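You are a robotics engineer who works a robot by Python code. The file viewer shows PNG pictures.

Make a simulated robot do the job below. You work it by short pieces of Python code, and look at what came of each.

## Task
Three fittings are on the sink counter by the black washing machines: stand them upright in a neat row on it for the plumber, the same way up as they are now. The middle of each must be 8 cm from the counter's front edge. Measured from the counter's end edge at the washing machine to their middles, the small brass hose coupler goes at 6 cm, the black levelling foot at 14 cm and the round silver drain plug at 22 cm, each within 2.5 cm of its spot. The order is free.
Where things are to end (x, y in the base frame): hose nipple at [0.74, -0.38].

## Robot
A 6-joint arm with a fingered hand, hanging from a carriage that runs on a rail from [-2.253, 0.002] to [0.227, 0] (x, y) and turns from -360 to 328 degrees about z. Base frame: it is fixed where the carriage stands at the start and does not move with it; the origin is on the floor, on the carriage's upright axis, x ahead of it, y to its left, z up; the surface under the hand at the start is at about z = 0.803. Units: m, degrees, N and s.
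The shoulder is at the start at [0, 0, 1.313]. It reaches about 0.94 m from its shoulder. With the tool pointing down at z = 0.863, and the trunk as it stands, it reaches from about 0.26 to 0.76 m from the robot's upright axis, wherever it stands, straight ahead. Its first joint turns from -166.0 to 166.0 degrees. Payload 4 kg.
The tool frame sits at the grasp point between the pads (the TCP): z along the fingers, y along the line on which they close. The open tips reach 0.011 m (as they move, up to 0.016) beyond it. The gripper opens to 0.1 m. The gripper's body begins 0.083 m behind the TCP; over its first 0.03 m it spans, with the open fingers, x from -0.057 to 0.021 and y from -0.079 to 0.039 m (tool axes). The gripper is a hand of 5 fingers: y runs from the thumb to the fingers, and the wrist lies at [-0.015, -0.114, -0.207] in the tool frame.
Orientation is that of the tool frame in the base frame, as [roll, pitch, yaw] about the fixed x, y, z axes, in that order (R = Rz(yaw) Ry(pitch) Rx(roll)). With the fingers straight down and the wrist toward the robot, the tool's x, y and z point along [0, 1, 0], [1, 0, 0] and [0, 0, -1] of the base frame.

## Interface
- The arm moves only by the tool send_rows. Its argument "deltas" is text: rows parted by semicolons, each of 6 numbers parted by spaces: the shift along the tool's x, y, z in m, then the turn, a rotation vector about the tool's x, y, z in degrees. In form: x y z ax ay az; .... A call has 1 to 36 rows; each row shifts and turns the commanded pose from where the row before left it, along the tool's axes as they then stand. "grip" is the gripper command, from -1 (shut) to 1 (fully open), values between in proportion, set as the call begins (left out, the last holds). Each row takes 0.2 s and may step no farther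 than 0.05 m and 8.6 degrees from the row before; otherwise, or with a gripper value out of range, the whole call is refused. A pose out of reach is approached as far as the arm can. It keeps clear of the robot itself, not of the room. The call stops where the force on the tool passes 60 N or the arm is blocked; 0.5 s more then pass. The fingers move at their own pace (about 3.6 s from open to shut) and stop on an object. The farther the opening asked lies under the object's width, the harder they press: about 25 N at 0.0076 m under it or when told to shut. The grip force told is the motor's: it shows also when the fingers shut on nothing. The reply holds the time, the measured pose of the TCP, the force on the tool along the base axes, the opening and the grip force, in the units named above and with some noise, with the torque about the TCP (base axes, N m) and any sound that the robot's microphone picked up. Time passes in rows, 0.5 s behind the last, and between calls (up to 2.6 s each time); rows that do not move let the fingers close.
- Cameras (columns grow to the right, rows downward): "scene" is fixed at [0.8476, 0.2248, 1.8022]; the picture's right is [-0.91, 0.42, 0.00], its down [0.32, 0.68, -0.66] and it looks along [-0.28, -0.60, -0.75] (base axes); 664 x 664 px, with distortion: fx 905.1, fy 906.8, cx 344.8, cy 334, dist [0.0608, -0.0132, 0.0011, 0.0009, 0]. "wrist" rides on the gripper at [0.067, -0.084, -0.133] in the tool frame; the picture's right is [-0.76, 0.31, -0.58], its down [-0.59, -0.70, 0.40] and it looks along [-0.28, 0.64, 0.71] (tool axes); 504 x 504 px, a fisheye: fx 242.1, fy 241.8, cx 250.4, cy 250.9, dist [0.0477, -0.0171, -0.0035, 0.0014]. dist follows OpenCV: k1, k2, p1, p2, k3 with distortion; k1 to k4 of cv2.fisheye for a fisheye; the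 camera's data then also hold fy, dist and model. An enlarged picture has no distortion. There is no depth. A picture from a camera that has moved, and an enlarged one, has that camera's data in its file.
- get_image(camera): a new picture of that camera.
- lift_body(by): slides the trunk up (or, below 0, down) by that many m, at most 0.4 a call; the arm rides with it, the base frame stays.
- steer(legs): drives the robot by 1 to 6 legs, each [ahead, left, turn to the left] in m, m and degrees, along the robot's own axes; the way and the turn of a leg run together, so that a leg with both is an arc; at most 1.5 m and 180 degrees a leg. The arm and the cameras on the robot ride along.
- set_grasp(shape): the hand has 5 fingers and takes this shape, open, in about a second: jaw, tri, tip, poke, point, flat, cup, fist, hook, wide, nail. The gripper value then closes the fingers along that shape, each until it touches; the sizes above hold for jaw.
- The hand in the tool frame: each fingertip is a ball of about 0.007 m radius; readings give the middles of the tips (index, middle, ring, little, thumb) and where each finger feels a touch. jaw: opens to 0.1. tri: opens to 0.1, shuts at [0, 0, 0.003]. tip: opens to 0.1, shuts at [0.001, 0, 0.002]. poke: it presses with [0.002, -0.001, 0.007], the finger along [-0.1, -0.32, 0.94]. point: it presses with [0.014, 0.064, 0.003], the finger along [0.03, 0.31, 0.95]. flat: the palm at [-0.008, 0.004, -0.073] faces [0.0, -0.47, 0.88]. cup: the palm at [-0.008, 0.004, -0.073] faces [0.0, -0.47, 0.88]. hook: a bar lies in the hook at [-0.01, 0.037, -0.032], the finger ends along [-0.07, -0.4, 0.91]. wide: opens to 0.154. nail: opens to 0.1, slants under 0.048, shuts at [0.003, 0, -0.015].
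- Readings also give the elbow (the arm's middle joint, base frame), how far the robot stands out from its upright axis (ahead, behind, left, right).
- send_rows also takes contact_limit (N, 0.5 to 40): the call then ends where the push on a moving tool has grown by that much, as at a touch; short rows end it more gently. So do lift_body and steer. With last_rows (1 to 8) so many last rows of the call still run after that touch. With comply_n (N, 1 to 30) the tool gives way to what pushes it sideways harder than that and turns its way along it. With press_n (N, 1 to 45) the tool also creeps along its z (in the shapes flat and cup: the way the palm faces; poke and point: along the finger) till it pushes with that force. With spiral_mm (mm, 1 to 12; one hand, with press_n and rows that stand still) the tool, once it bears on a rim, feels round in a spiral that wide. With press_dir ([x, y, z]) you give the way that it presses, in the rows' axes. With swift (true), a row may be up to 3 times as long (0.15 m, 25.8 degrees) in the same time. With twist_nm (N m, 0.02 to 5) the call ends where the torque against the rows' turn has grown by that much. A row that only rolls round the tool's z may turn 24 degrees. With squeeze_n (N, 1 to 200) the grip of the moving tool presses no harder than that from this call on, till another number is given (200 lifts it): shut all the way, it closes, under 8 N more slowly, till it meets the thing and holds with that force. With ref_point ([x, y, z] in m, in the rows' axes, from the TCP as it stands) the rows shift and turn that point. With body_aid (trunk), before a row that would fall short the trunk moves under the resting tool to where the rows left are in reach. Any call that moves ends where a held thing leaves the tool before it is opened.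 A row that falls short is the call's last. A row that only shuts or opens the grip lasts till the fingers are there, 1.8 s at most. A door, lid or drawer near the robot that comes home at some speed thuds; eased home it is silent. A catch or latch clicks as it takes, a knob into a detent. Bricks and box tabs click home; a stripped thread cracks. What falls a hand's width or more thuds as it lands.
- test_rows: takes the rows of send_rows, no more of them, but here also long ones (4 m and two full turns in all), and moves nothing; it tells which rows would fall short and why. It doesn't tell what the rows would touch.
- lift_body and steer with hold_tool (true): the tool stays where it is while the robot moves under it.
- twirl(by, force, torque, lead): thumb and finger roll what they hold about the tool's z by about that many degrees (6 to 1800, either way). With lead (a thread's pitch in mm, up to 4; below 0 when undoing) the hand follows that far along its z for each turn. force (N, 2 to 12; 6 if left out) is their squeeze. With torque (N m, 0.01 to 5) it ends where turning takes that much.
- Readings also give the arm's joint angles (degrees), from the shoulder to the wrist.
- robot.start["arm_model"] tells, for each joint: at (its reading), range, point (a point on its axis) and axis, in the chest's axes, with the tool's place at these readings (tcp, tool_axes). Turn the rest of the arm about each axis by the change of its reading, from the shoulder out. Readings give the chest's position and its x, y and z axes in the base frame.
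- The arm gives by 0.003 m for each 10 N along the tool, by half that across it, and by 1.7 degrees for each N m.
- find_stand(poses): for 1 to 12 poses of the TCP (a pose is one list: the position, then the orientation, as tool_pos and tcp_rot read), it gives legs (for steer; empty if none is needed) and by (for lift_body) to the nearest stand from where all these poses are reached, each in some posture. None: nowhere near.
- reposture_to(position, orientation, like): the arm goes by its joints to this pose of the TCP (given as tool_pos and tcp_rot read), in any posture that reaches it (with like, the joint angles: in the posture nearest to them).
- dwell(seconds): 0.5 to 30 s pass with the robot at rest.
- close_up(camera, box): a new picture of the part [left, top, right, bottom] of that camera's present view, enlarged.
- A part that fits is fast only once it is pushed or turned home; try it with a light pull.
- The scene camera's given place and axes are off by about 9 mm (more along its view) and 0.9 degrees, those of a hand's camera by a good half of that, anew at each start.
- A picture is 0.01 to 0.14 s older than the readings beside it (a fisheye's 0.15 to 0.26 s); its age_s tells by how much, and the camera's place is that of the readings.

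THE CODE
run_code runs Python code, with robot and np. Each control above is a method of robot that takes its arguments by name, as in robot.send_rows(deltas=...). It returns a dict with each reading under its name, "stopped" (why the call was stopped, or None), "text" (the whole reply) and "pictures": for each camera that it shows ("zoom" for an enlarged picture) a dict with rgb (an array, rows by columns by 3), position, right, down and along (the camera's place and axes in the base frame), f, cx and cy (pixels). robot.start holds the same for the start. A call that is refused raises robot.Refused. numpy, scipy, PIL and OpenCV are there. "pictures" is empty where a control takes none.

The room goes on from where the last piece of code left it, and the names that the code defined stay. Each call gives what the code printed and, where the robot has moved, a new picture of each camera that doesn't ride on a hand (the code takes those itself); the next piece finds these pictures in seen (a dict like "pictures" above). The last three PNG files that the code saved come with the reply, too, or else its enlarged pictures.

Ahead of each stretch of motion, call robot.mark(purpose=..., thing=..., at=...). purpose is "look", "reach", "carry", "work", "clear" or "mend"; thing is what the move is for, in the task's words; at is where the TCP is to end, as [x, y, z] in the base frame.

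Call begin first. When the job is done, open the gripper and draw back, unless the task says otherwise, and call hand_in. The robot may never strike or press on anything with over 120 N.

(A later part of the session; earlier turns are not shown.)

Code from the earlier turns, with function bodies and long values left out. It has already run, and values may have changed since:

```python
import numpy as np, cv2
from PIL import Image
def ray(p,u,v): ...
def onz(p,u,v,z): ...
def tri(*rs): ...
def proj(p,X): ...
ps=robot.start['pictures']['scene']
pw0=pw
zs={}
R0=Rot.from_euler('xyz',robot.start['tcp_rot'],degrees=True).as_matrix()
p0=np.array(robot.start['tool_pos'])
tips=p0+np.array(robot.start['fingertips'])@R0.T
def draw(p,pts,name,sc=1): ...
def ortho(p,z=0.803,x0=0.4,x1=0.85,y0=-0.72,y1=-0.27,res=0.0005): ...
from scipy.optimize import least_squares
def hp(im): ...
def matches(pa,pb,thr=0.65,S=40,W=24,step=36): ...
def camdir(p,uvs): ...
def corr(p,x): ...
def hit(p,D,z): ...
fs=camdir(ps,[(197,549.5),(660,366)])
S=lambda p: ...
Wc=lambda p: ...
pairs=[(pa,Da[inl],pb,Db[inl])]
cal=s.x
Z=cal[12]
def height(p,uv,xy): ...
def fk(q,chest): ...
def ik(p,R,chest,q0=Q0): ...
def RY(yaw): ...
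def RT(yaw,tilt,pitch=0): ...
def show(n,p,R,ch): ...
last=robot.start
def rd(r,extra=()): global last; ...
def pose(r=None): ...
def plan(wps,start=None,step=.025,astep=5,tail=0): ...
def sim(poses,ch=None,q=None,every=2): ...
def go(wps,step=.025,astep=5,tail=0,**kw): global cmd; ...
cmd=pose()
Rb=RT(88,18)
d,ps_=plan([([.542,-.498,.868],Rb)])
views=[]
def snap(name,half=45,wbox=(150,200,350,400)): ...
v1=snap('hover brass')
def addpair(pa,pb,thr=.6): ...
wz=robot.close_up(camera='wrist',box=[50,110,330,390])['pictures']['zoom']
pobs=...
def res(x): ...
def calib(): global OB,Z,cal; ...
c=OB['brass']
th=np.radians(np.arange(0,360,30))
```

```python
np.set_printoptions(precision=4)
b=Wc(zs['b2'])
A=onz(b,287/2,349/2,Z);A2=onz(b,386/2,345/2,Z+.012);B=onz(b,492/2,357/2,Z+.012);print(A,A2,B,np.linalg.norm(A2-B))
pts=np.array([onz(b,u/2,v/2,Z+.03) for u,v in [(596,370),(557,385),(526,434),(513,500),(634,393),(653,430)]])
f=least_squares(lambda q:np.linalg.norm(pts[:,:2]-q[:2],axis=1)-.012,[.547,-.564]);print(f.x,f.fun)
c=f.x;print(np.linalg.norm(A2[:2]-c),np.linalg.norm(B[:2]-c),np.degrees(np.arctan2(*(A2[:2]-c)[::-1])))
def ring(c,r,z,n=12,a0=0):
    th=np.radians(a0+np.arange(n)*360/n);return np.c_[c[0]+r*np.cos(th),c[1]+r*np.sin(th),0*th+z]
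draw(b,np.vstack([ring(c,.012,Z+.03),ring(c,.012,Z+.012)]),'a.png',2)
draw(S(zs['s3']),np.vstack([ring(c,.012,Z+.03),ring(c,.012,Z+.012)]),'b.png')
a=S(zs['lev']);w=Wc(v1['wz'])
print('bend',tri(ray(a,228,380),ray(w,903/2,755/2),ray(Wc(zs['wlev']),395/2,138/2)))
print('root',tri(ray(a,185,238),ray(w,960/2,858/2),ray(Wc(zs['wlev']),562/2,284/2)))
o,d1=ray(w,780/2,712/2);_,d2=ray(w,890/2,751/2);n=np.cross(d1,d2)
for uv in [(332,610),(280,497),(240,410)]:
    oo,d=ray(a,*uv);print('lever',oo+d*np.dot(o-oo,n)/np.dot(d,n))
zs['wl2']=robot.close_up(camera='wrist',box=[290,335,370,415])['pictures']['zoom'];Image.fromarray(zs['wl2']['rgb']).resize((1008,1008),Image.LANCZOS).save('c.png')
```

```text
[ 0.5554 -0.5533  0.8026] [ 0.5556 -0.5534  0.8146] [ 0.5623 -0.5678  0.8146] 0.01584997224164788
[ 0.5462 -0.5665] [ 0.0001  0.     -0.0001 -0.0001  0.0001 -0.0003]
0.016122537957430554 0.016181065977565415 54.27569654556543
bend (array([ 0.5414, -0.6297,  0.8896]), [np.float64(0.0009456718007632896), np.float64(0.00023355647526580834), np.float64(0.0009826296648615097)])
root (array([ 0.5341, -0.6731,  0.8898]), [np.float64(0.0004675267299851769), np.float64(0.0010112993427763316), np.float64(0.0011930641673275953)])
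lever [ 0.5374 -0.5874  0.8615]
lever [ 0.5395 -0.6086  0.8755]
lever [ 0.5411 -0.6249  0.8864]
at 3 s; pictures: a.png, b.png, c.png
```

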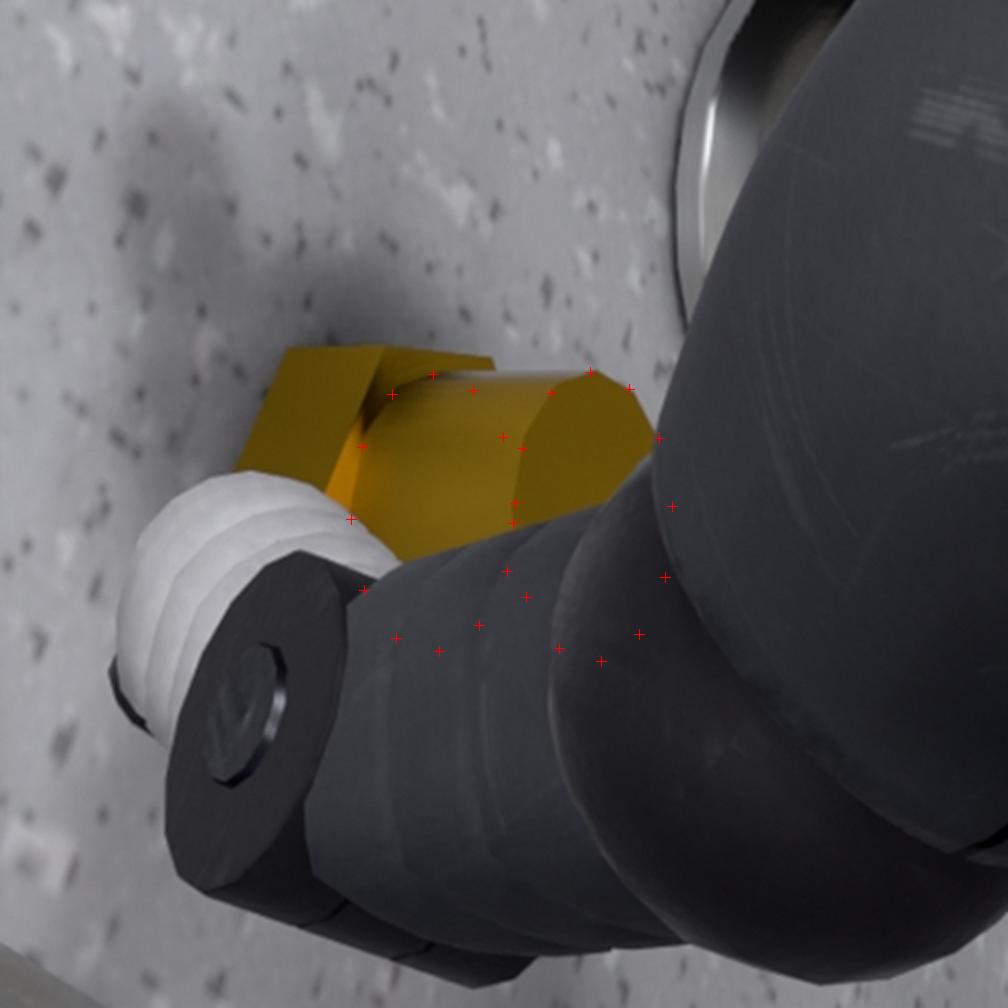

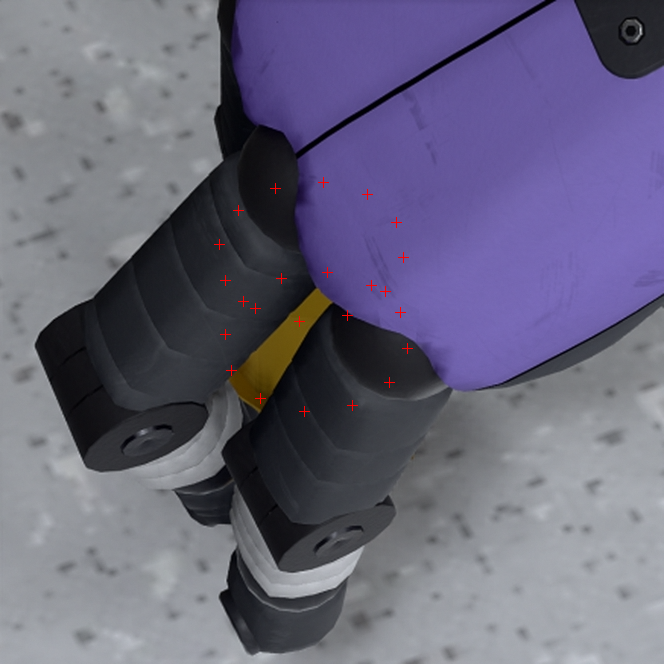

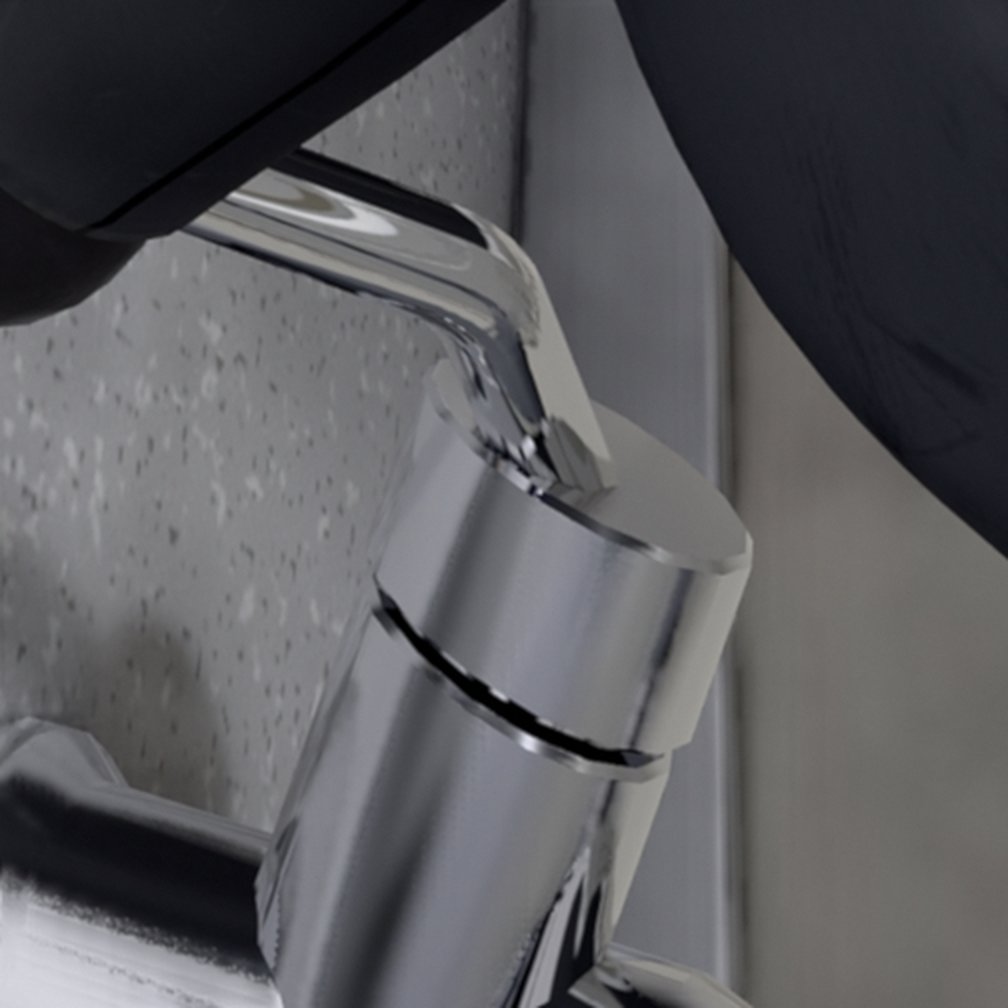

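```python
cb=np.r_[c,Z+.0225]
robot.mark(purpose='reach',thing='small brass hose coupler',at=[.546,-.565,.826])
r=rd(robot.set_grasp(shape='tip'))
cmd=(pose()[0],cmd[1])
Rb=RT(86,53)
wp=[([.547,-.530,.836],Rb)]
d,ps_=plan(wp);sim(ps_);print(robot.test_rows(deltas=d)['text'])
show('grasp',[.546,-.565,.826],Rb,[0,0,1.312]);show('mid',[.51,-.39,.86],Rb,[0,0,1.312]);show('tb',[.735,-.38,.826],Rb,[.22,0,1.312])
for y in (95,100): show('mid',[.51,-.39,.86],RT(y,53),[0,0,1.312]);show('tb',[.735,-.38,.826],RT(y,53),[.22,0,1.312])
print('cam body',tri(ray(S(zs['arm']),415,409),(lambda o,d:(p0+R0@pose()[1].T@(o-pose()[0]),R0@pose()[1].T@d))(*ray(S(ps),429,320)))[0]@R0-p0@R0)
```

```text
time: 4.0
tool_pos: [0.5438, -0.5001, 0.866]
tcp_rot: [180.0, 18.1, 88.1]
contact_force: [0.0, -0.4, 0.4]
wrist_torque: [0.01, 0.02, 0.02]
gripper_width: 0.0995
grip_force: 0.1
shape: tip
fingertips: [[0.0008, 0.0549, 0.0003], [-0.0094, -0.0085, -0.0246], [-0.0245, -0.0164, -0.0409], [-0.034, -0.0159, -0.0478], [0.0001, -0.0572, 0.0029]]
joint angles: [49.1, 47.4, 0.0, 45.5, -26.3, -52.0, -26.6]
elbow: [0.1952, -0.2274, 1.0881]
trunk travel left (down, up): [-0.586, 0.014]
robot x, y, heading: [0.0022, -0.0014, 0.2]
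stands out: [0.609, 0.1, 0.1, 0.541]
chest position: [-0.0002, -0.0009, 1.3121]
chest axes: [[1.0, 0.0, 0.0], [0.0, 1.0, 0.0], [0.0, 0.0, 1.0]]
[ 0.544  -0.502   0.8641] [ 48.  46.   0.  48. -23. -52. -29.] 0.0 [[0.19, -0.22, 1.08], [0.36, -0.41, 1.06], [0.43, -0.44, 1.06]]
[ 0.5446 -0.5078  0.8583] [ 46.  42.   0.  52. -13. -50. -39.] 0.0 [[0.19, -0.2, 1.06], [0.37, -0.38, 1.04], [0.43, -0.42, 1.05]]
[ 0.5454 -0.5151  0.851 ] [ 43.  39.   0.  54.  -2. -44. -50.] 0.0 [[0.19, -0.18, 1.05], [0.38, -0.35, 1.02], [0.44, -0.4, 1.03]]
[ 0.5462 -0.5223  0.8437] [ 40.  38.   0.  53.   6. -35. -58.] 0.0 [[0.2, -0.17, 1.04], [0.39, -0.33, 1.0], [0.44, -0.38, 1.0]]
[ 0.5468 -0.5281  0.8379] [ 38.  37.   0.  49.  11. -27. -63.] 0.0 [[0.2, -0.16, 1.04], [0.39, -0.31, 0.99], [0.44, -0.37, 0.98]]
[ 0.547 -0.53   0.836] [ 38.  37.   0.  48.  12. -24. -64.] 0.0 [[0.2, -0.16, 1.04], [0.39, -0.31, 0.98], [0.44, -0.37, 0.97]]
every row is in reach
fingertips at the last pose, as now bent (base frame): [[0.601, -0.532, 0.837], [0.538, -0.513, 0.86], [0.53, -0.509, 0.881], [0.531, -0.51, 0.894], [0.489, -0.527, 0.836]]
grasp [0, 0, 1.312] [ 41.  45.   0.  32.   9. -15. -63.] 0.0 [[0.22, -0.19, 1.08], [0.39, -0.34, 0.98], [0.44, -0.4, 0.96]] cam [ 0.4625 -0.3978  0.8534]
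mid [0, 0, 1.312] [ 24.  17.   0.  85.  30. -39. -72.] 0.0 [[0.13, -0.06, 0.97], [0.36, -0.16, 0.98], [0.41, -0.23, 1.0]] cam [ 0.4265 -0.2228  0.8874]
tb [0.22, 0, 1.312] [ 23.  17.   0.  79.  29. -34. -69.] 0.0 [[0.35, -0.06, 0.97], [0.58, -0.15, 0.96], [0.63, -0.22, 0.96]] cam [ 0.6515 -0.2128  0.8534]
mid [0, 0, 1.312] [ 30.  14.   0.  88.  13. -41. -69.] 0.0 [[0.11, -0.06, 0.96], [0.33, -0.19, 0.98], [0.38, -0.24, 1.0]] cam [ 0.4013 -0.238   0.8874]
tb [0.22, 0, 1.312] [ 29.  14.   0.  83.  14. -35. -68.] 0.0 [[0.33, -0.06, 0.96], [0.55, -0.18, 0.95], [0.61, -0.23, 0.96]] cam [ 0.6263 -0.228   0.8534]
mid [0, 0, 1.312] [ 34.  13.   0.  90.   3. -42. -66.] 0.0 [[0.1, -0.07, 0.96], [0.31, -0.21, 0.98], [0.37, -0.26, 1.0]] cam [ 0.3885 -0.248   0.8874]
tb [0.22, 0, 1.312] [ 32.  13.   0.  84.   5. -36. -66.] 0.0 [[0.32, -0.06, 0.96], [0.53, -0.2, 0.95], [0.6, -0.25, 0.96]] cam [ 0.6135 -0.238   0.8534]
cam body [ 0.066  -0.0985 -0.1485]
at 4 s; pictures: scene
```

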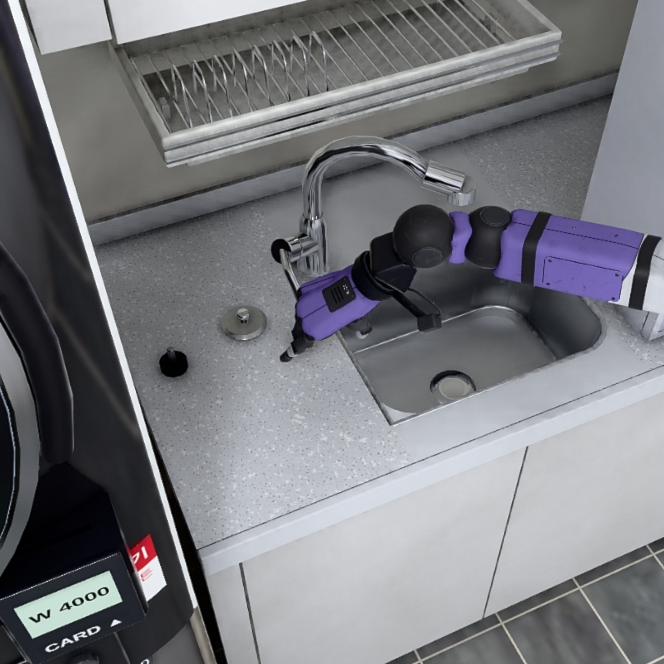

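```python
Rb=RT(88,55)
r=go([([.5465,-.532,.835],Rb)],grip=0.0,tail=1)
v2=snap('pre brass')
draw(Wc(v2['wz']),np.vstack([ring(cb,.012,Z+.03),v2['T'],[[.538,-.584,.865]]]),'b.png',2)
```

```text
time: 6.7
tool_pos: [0.5451, -0.5314, 0.8385]
tcp_rot: [179.7, 55.0, 87.8]
contact_force: [0.6, -0.9, -0.1]
wrist_torque: [0.04, 0.01, 0.0]
gripper_width: 0.0516
grip_force: 0.0
shape: tip
fingertips: [[0.001, 0.0314, 0.0038], [-0.0082, -0.0124, -0.0318], [-0.0245, -0.0164, -0.0409], [-0.0335, -0.0163, -0.0494], [0.0008, -0.0331, 0.0037]]
joint angles: [38.6, 35.8, 0.0, 49.4, 10.2, -22.3, -66.0]
elbow: [0.1928, -0.1523, 1.0338]
joints allow a turn about the tool's z of: [30.0, -50.0]
trunk travel left (down, up): [-0.586, 0.014]
robot x, y, heading: [0.0022, -0.0014, 0.2]
stands out: [0.589, 0.1, 0.1, 0.546]
chest position: [-0.0002, -0.0009, 1.3121]
chest axes: [[1.0, 0.0, 0.0], [0.0, 1.0, 0.0], [0.0, 0.0, 1.0]]
at 7 s; pictures: scene, a.png, c.png, b.png
```

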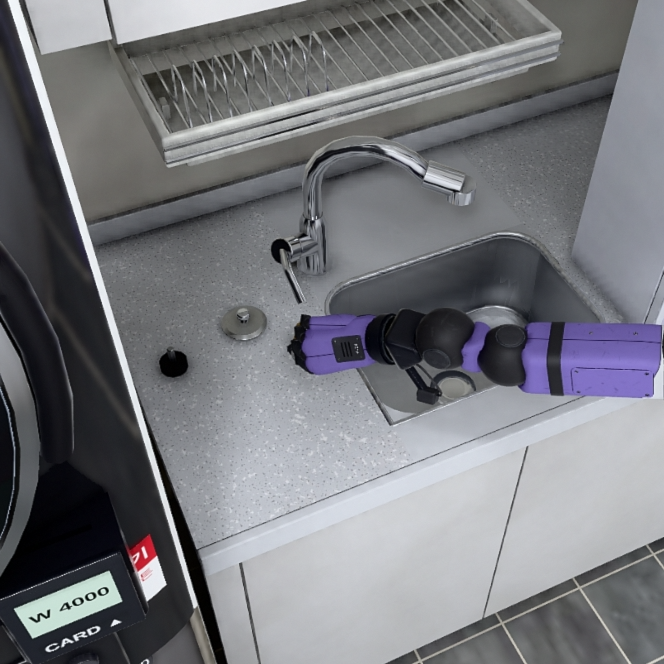

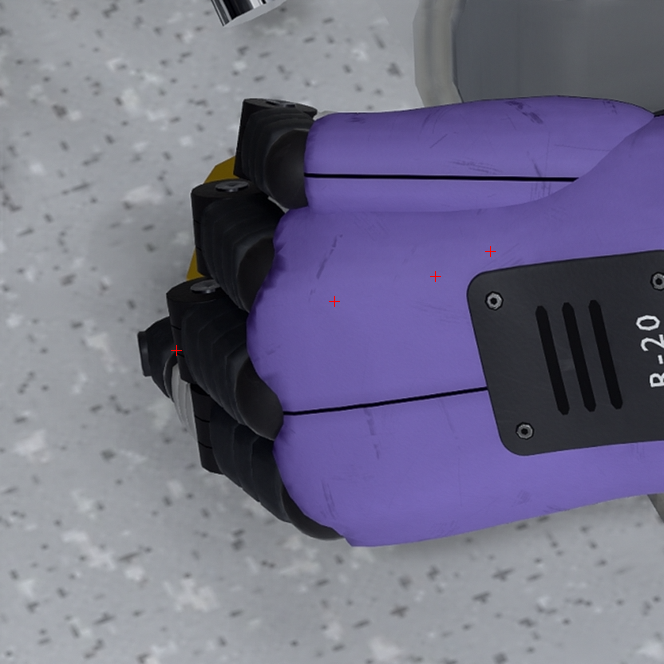

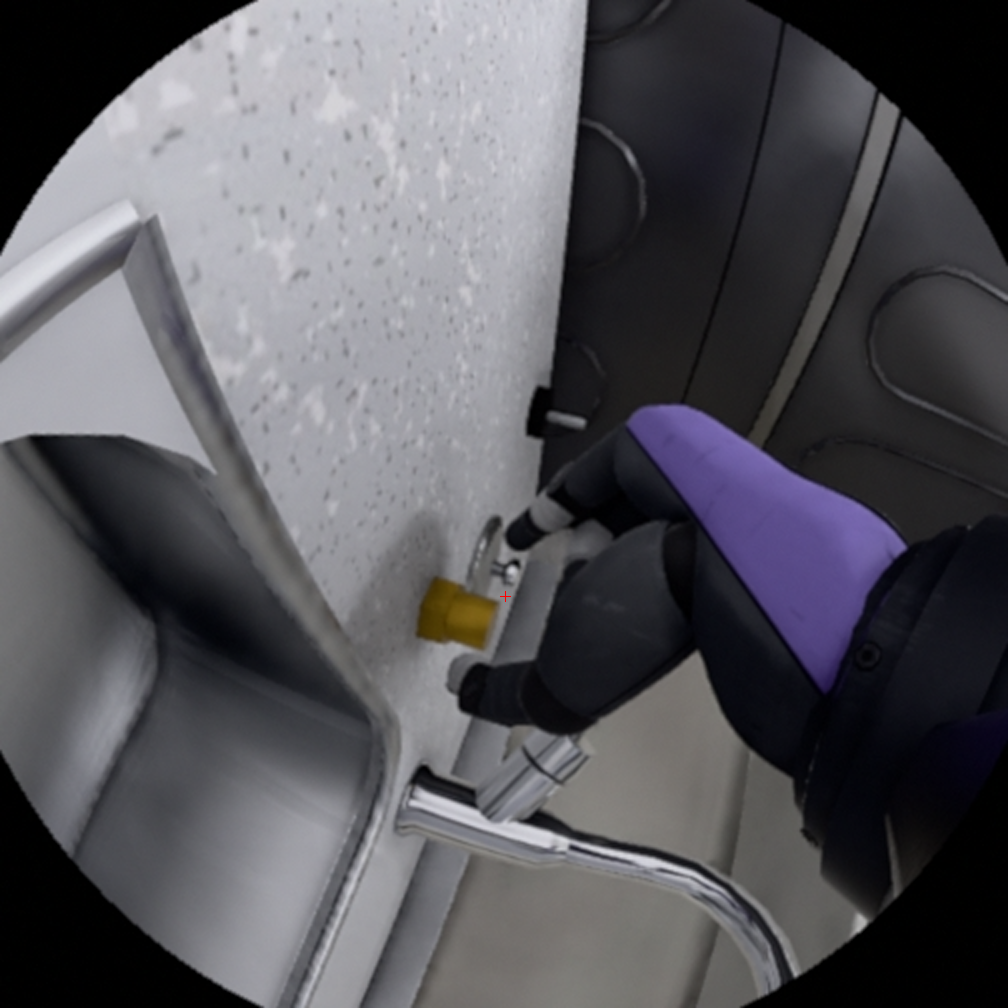

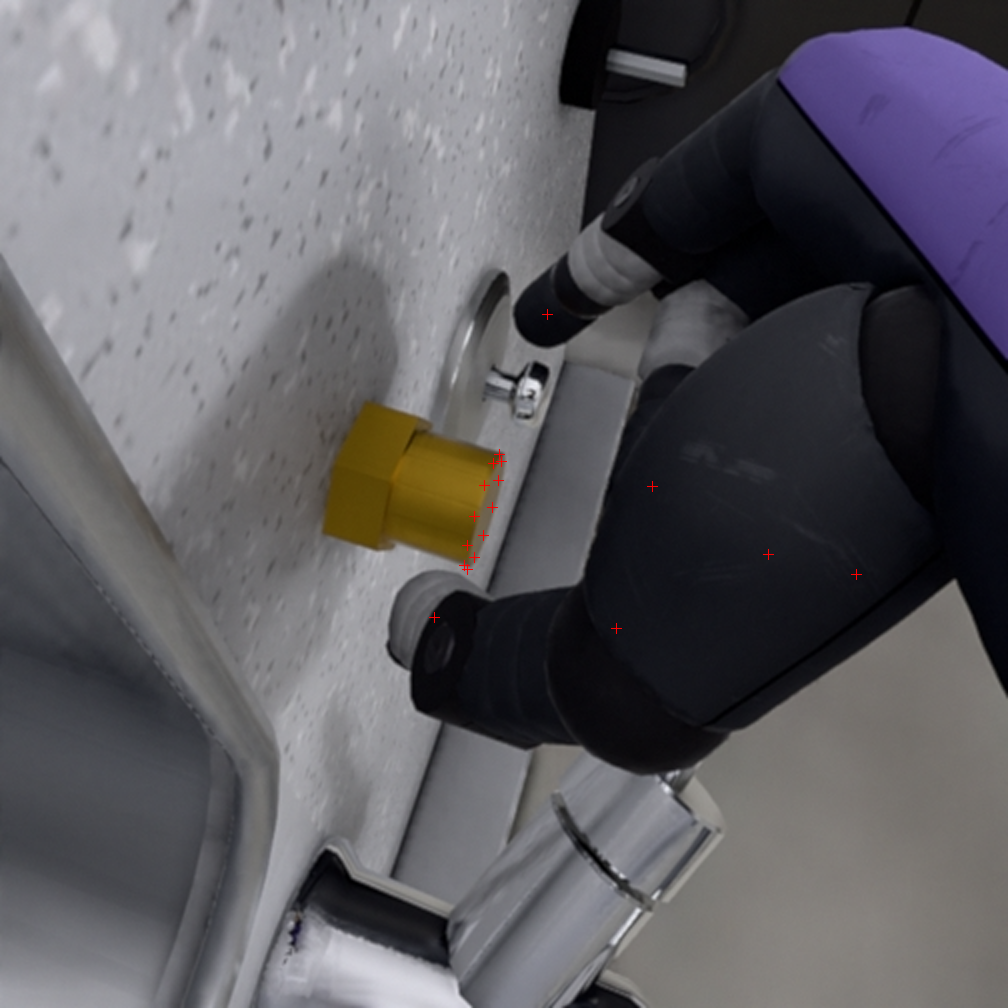

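```python
zs['wplug']=robot.close_up(camera='wrist',box=[225,255,275,305])['pictures']['zoom']
zs['wfoot']=robot.close_up(camera='wrist',box=[252,183,302,233])['pictures']['zoom']
cmd=(pose()[0],cmd[1])
g=cb-Rb@[.001,-.0008,.0035];print(g)
r=go([(g,Rb)],step=.012,contact_limit=4)
v3=snap('at brass')
Image.fromarray(np.hstack([zs['wplug']['rgb'],zs['wfoot']['rgb']])).save('c.png')
print(v3['T'])
```

```text
[ 0.5471 -0.5642  0.8279]
time: 8.6
tool_pos: [0.5463, -0.565, 0.8263]
tcp_rot: [179.7, 55.0, 87.8]
contact_force: [-0.1, -0.6, 0.1]
wrist_torque: [0.01, 0.0, -0.01]
gripper_width: 0.0516
grip_force: 0.0
shape: tip
fingertips: [[0.001, 0.0314, 0.0038], [-0.0082, -0.0124, -0.0318], [-0.0245, -0.0164, -0.0409], [-0.0335, -0.0163, -0.0494], [0.0008, -0.0331, 0.0037]]
joint angles: [41.6, 43.8, 0.0, 32.5, 7.1, -13.5, -65.1]
elbow: [0.213, -0.1868, 1.0699]
joints allow a turn about the tool's z of: [20.0, -30.0]
trunk travel left (down, up): [-0.586, 0.014]
robot x, y, heading: [0.0022, -0.0014, 0.2]
stands out: [0.59, 0.1, 0.1, 0.58]
chest position: [-0.0002, -0.0009, 1.3121]
chest axes: [[1.0, 0.0, 0.0], [0.0, 1.0, 0.0], [0.0, 0.0, 1.0]]
[[ 0.5776 -0.5686  0.8234]
 [ 0.5346 -0.5432  0.8512]
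 [ 0.5304 -0.545   0.8698]
 [ 0.5306 -0.5432  0.882 ]
 [ 0.5131 -0.5664  0.8234]]
at 9 s; pictures: scene, a.png, b.png, c.png
```

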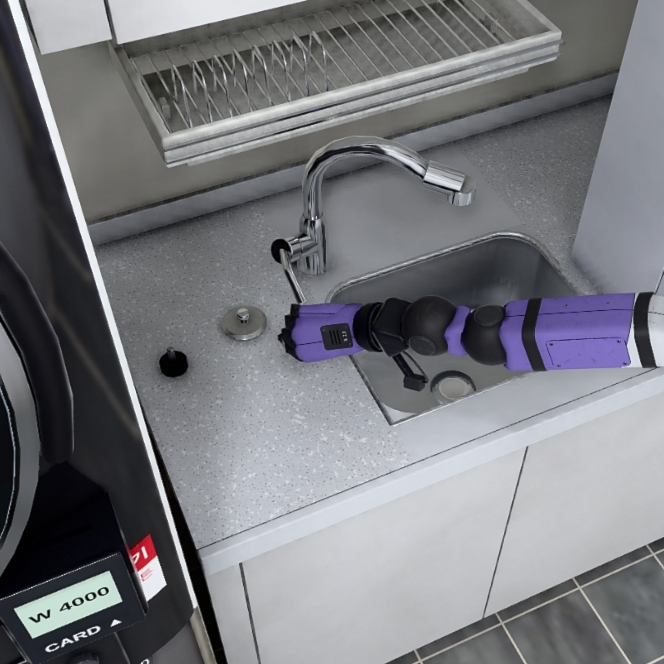

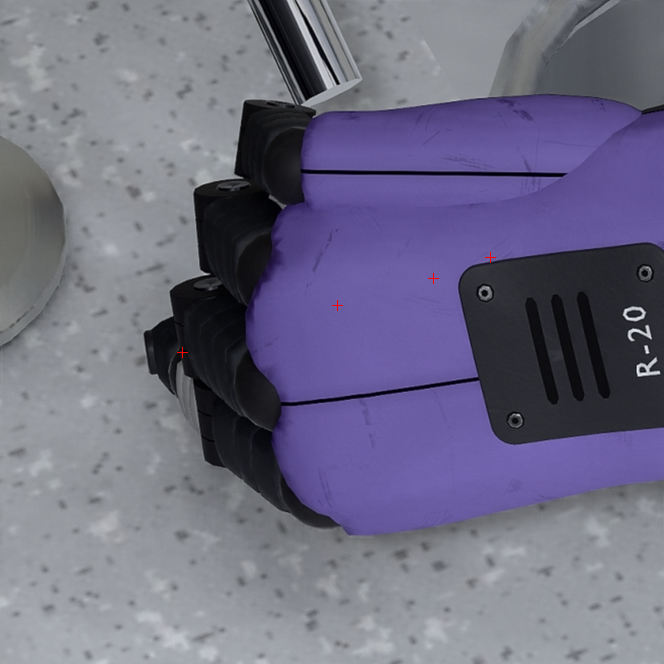

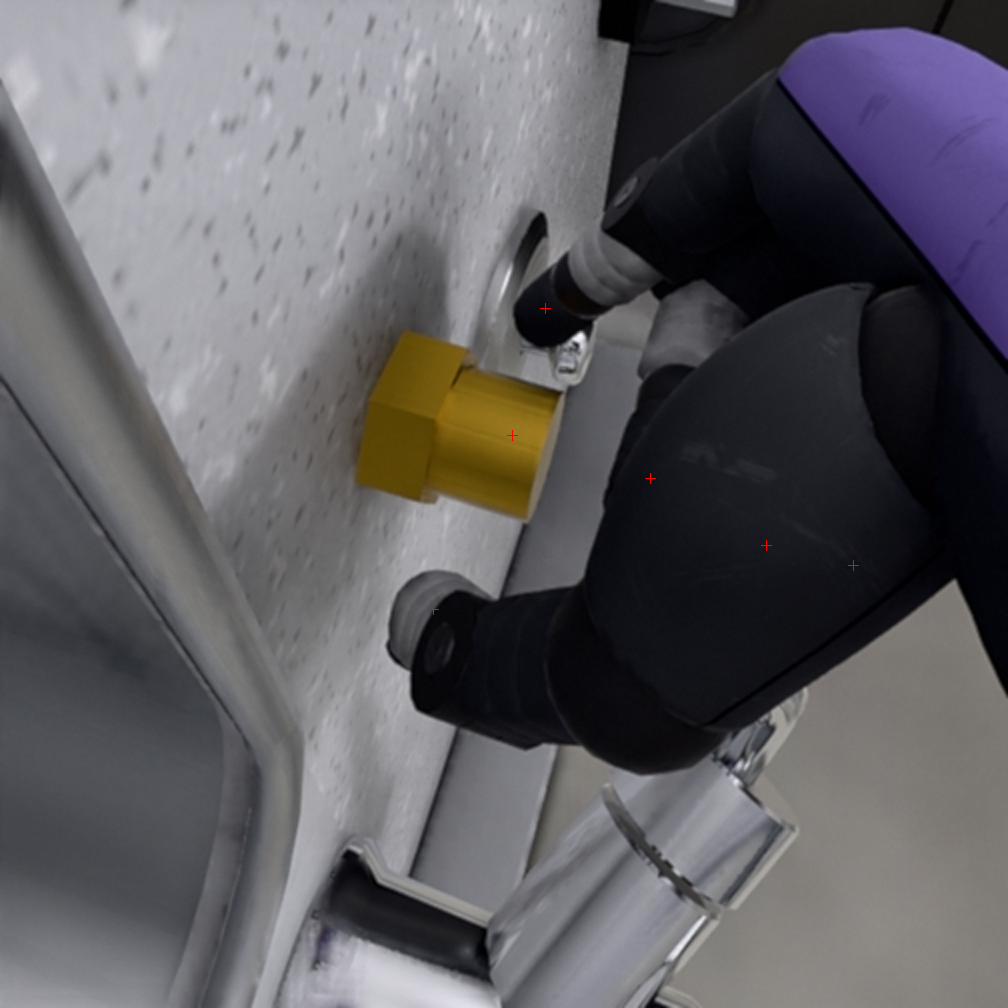

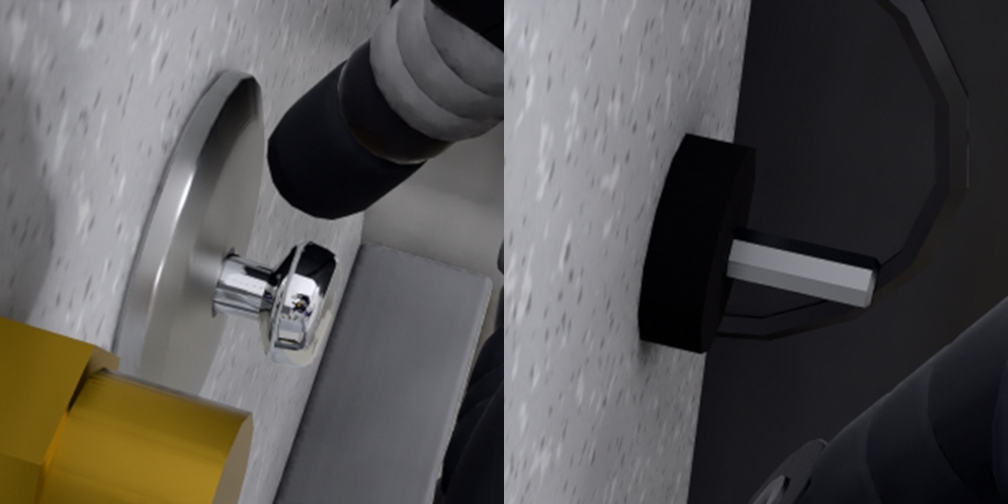

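```python
ZR='0 0 0 0 0 0'
r=rd(robot.send_rows(deltas=ZR,grip=-1,squeeze_n=12))
v4=snap('grip brass');print(v4['T'])
```

```text
time: 13.1
tool_pos: [0.5465, -0.5648, 0.8266]
tcp_rot: [179.7, 55.0, 87.8]
contact_force: [-0.6, -0.9, 0.3]
mean force: [-0.17, 0.13, 0.04]
wrist_torque: [-0.01, 0.01, 0.01]
gripper_width: 0.0246
grip_force: 12.1
shape: tip
fingertips: [[0.0004, 0.0265, 0.0037], [-0.0089, -0.0137, -0.0374], [-0.023, -0.0191, -0.0486], [-0.0318, -0.0178, -0.0579], [0.0015, -0.0074, 0.0011]]
touch: [[0.0002, 0.0221, 0.0021], -, -, -, [0.0012, -0.0007, 0.0012]]
joint angles: [41.5, 43.8, 0.0, 32.6, 7.1, -13.6, -65.1]
elbow: [0.2123, -0.1874, 1.0718]
joints allow a turn about the tool's z of: [20.0, -30.0]
trunk travel left (down, up): [-0.586, 0.014]
robot x, y, heading: [0.0022, -0.0014, 0.2]
stands out: [0.59, 0.1, 0.1, 0.58]
chest position: [-0.0002, -0.0009, 1.3121]
chest axes: [[1.0, 0.0, 0.0], [0.0, 1.0, 0.0], [0.0, 0.0, 1.0]]
[[ 0.5729 -0.5685  0.8242]
 [ 0.5336 -0.5388  0.8553]
 [ 0.5282 -0.5375  0.8733]
 [ 0.5295 -0.535   0.8858]
 [ 0.5391 -0.5646  0.8247]]
at 13 s; pictures: scene, a.png, b.png, c.png
```

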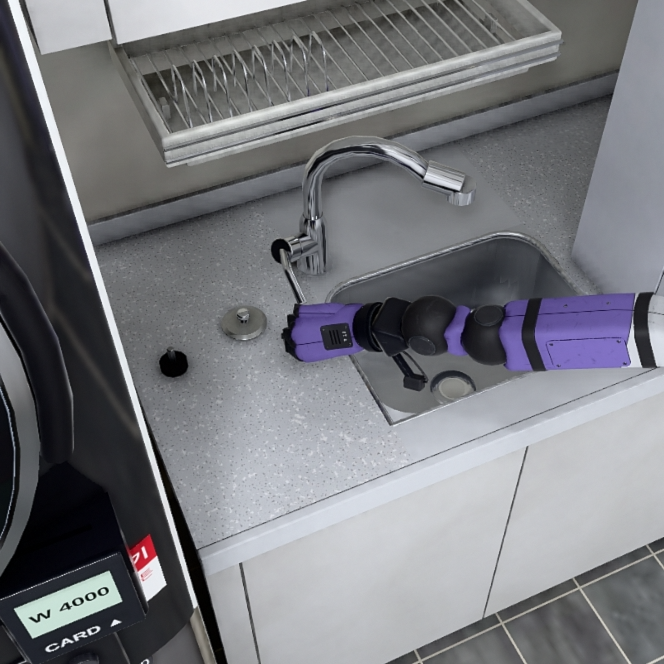

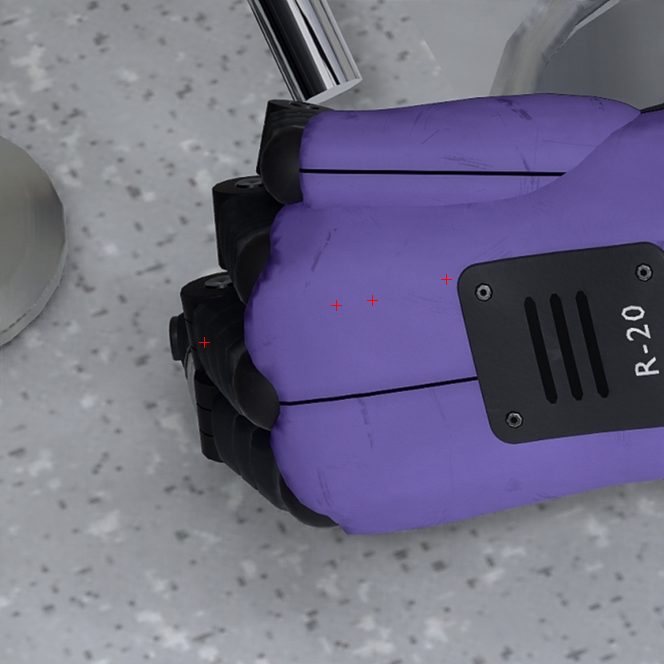

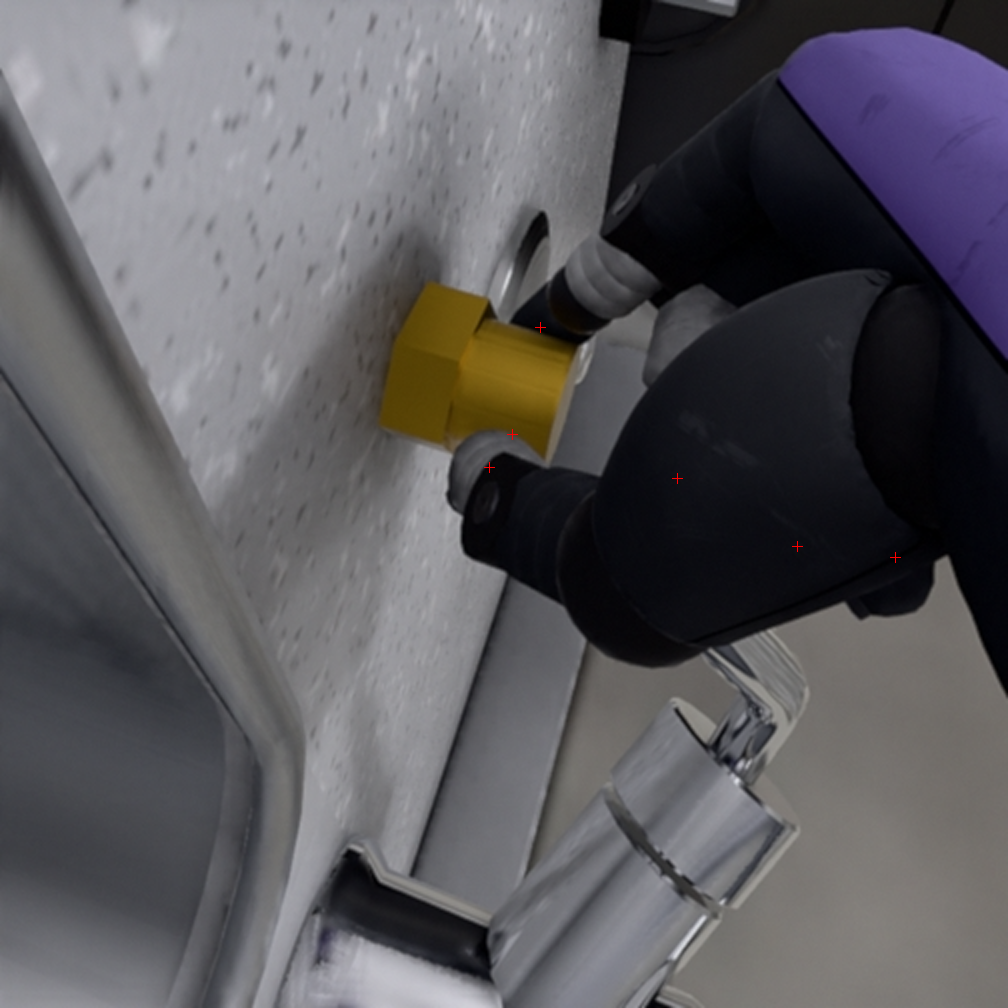

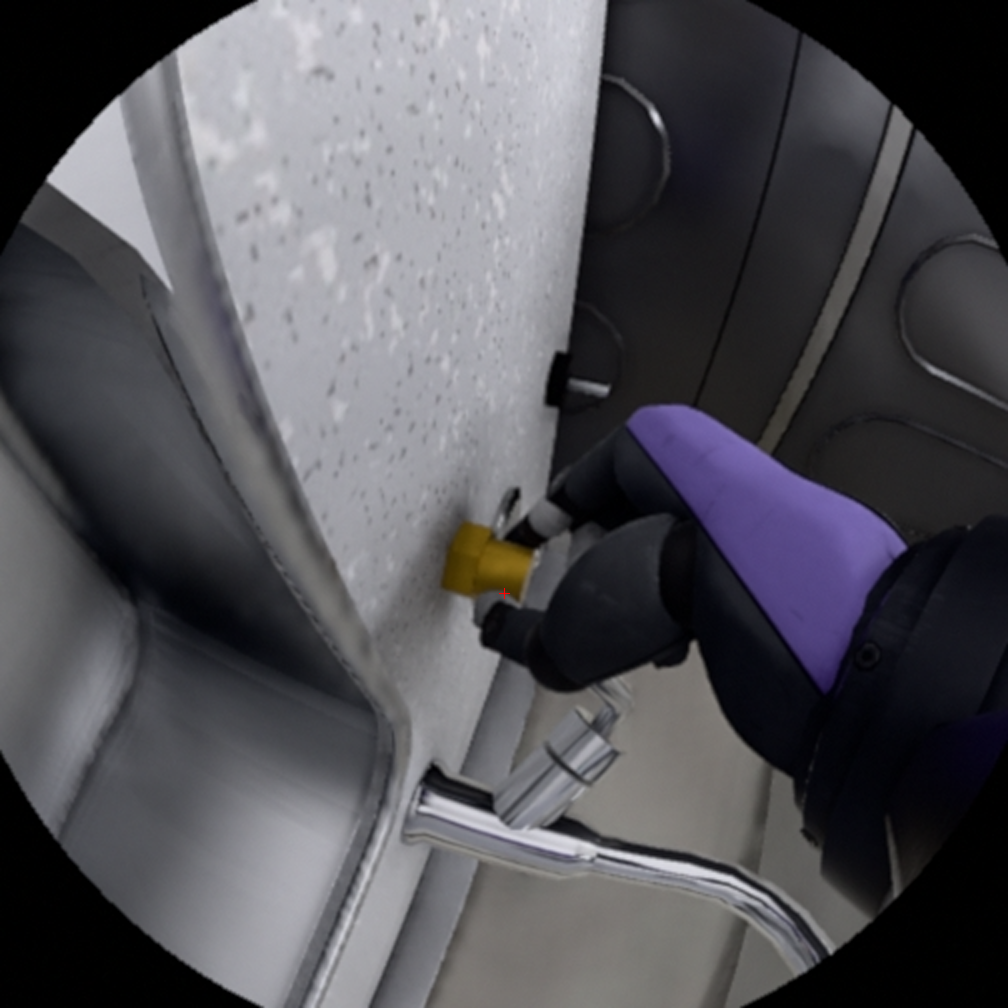

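```python
zg_b=pose()[0][2]
robot.mark(purpose='carry',thing='small brass hose coupler',at=[.725,-.379,.827])
r=go([([.545,-.535,.838],Rb),([.503,-.380,.858],Rb)],step=.03)
v5=snap('carry brass')
```

```text
time: 15.4
tool_pos: [0.503, -0.3792, 0.8565]
tcp_rot: [179.5, 55.0, 87.7]
contact_force: [-0.2, 0.2, -1.6]
wrist_torque: [-0.02, -0.01, 0.02]
gripper_width: 0.0205
grip_force: 12.7
shape: tip
fingertips: [[-0.0002, 0.0279, 0.0042], [-0.0084, -0.0148, -0.0497], [-0.0226, -0.0195, -0.0542], [-0.0323, -0.0167, -0.0619], [0.0004, -0.0058, 0.0027]]
touch: [[0.0007, 0.0242, 0.0026], -, -, -, [0.0018, 0.0003, 0.0021]]
joint angles: [23.7, 14.3, 0.0, 87.0, 28.7, -37.2, -73.0]
elbow: [0.115, -0.0507, 0.9637]
joints allow a turn about the tool's z of: [70.0, -80.0]
trunk travel left (down, up): [-0.586, 0.014]
robot x, y, heading: [0.0022, -0.0014, 0.2]
stands out: [0.548, 0.094, 0.094, 0.394]
chest position: [-0.0002, -0.0009, 1.3121]
chest axes: [[1.0, 0.0, 0.0], [0.0, 1.0, 0.0], [0.0, 0.0, 1.0]]
at 15 s; pictures: scene, a.png, b.png, c.png
```

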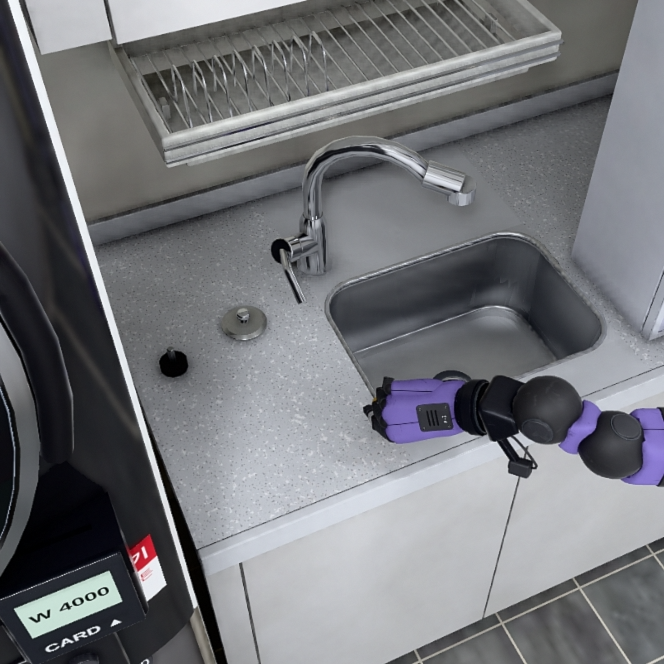

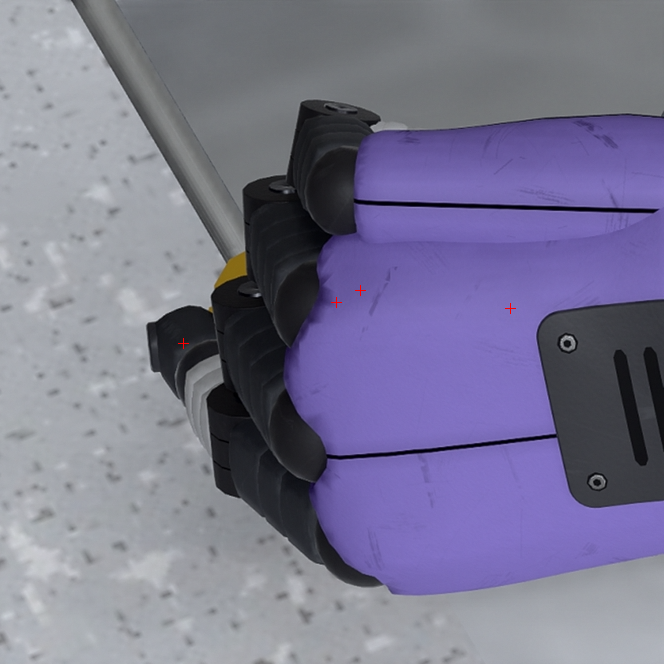

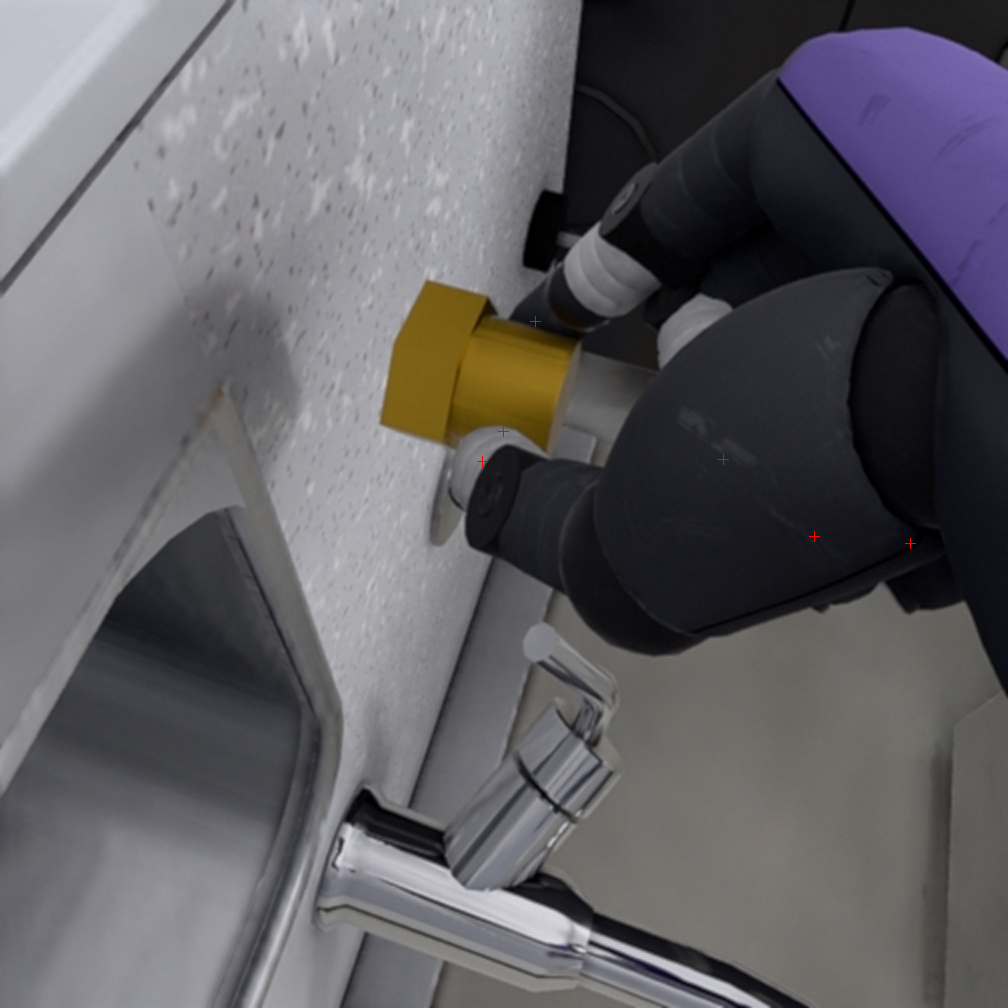

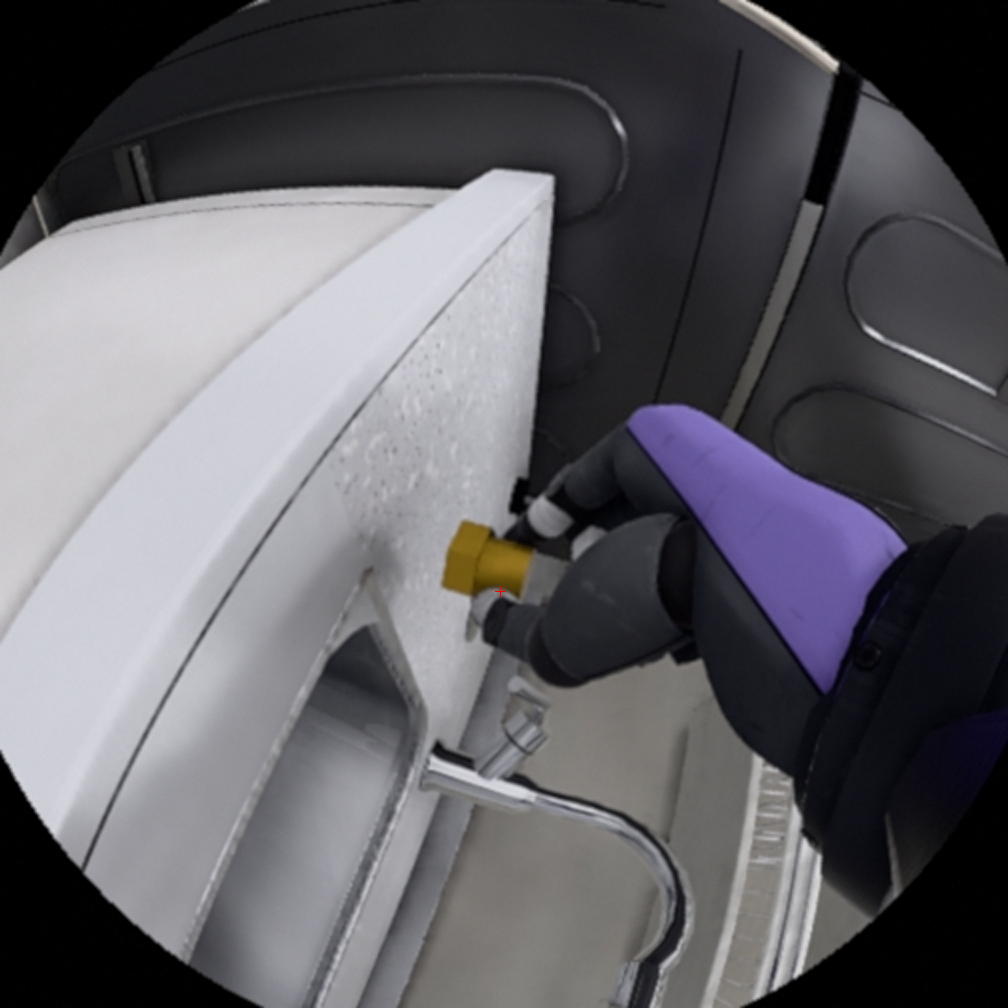

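```python
wc=tri(ray(Wc(pw0),386/2,82/2),ray(Wc(v5['wf']),836/2,72/2));print('washer corner',wc)
ws=tri(ray(Wc(pw0),488/2,138/2),ray(Wc(v5['wf']),812/2,203/2));print('gap mark',ws)
print('lever tip',tri(ray(S(zs['lev']),332,610),ray(Wc(v5['wz']),539/2,643/2)))
if wc[0][0]>.8:
    r=rd(robot.steer(legs=[[.22,0,0]]))
    v6=snap('over tb')
```

```text
washer corner (array([ 0.8187, -0.1746,  0.9896]), [np.float64(0.0012111599483614283), np.float64(0.0012111599483613823)])
gap mark (array([ 0.8232, -0.2808,  0.9992]), [np.float64(0.00010169930555666862), np.float64(0.0001016993055567758)])
lever tip (array([ 0.5371, -0.5861,  0.8638]), [np.float64(0.0010167355934463072), np.float64(0.0010167355934462391)])
time: 17.3
tool_pos: [0.7228, -0.3792, 0.8575]
tcp_rot: [179.7, 55.0, 87.7]
contact_force: [-0.6, -0.1, 0.1]
wrist_torque: [0.0, 0.01, -0.02]
gripper_width: 0.0205
grip_force: 12.0
shape: tip
fingertips: [[-0.0002, 0.0279, 0.0042], [-0.0084, -0.0148, -0.0497], [-0.0226, -0.0195, -0.0542], [-0.0323, -0.0167, -0.0619], [-0.0006, -0.0055, 0.0018]]
touch: [[0.0015, 0.0244, 0.0024], -, -, -, [0.001, 0.0006, 0.0018]]
joint angles: [23.7, 14.3, 0.0, 86.9, 28.8, -37.2, -73.0]
elbow: [0.3359, -0.0547, 0.9651]
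trunk travel left (down, up): [-0.586, 0.014]
robot x, y, heading: [0.222, -0.0005, 0.0]
stands out: [0.548, 0.094, 0.094, 0.394]
chest position: [0.2187, -0.0002, 1.3141]
chest axes: [[1.0, 0.0, 0.0], [0.0, 1.0, 0.0], [0.0, 0.0, 1.0]]
at 17 s; pictures: scene, a.png, b.png, c.png
```

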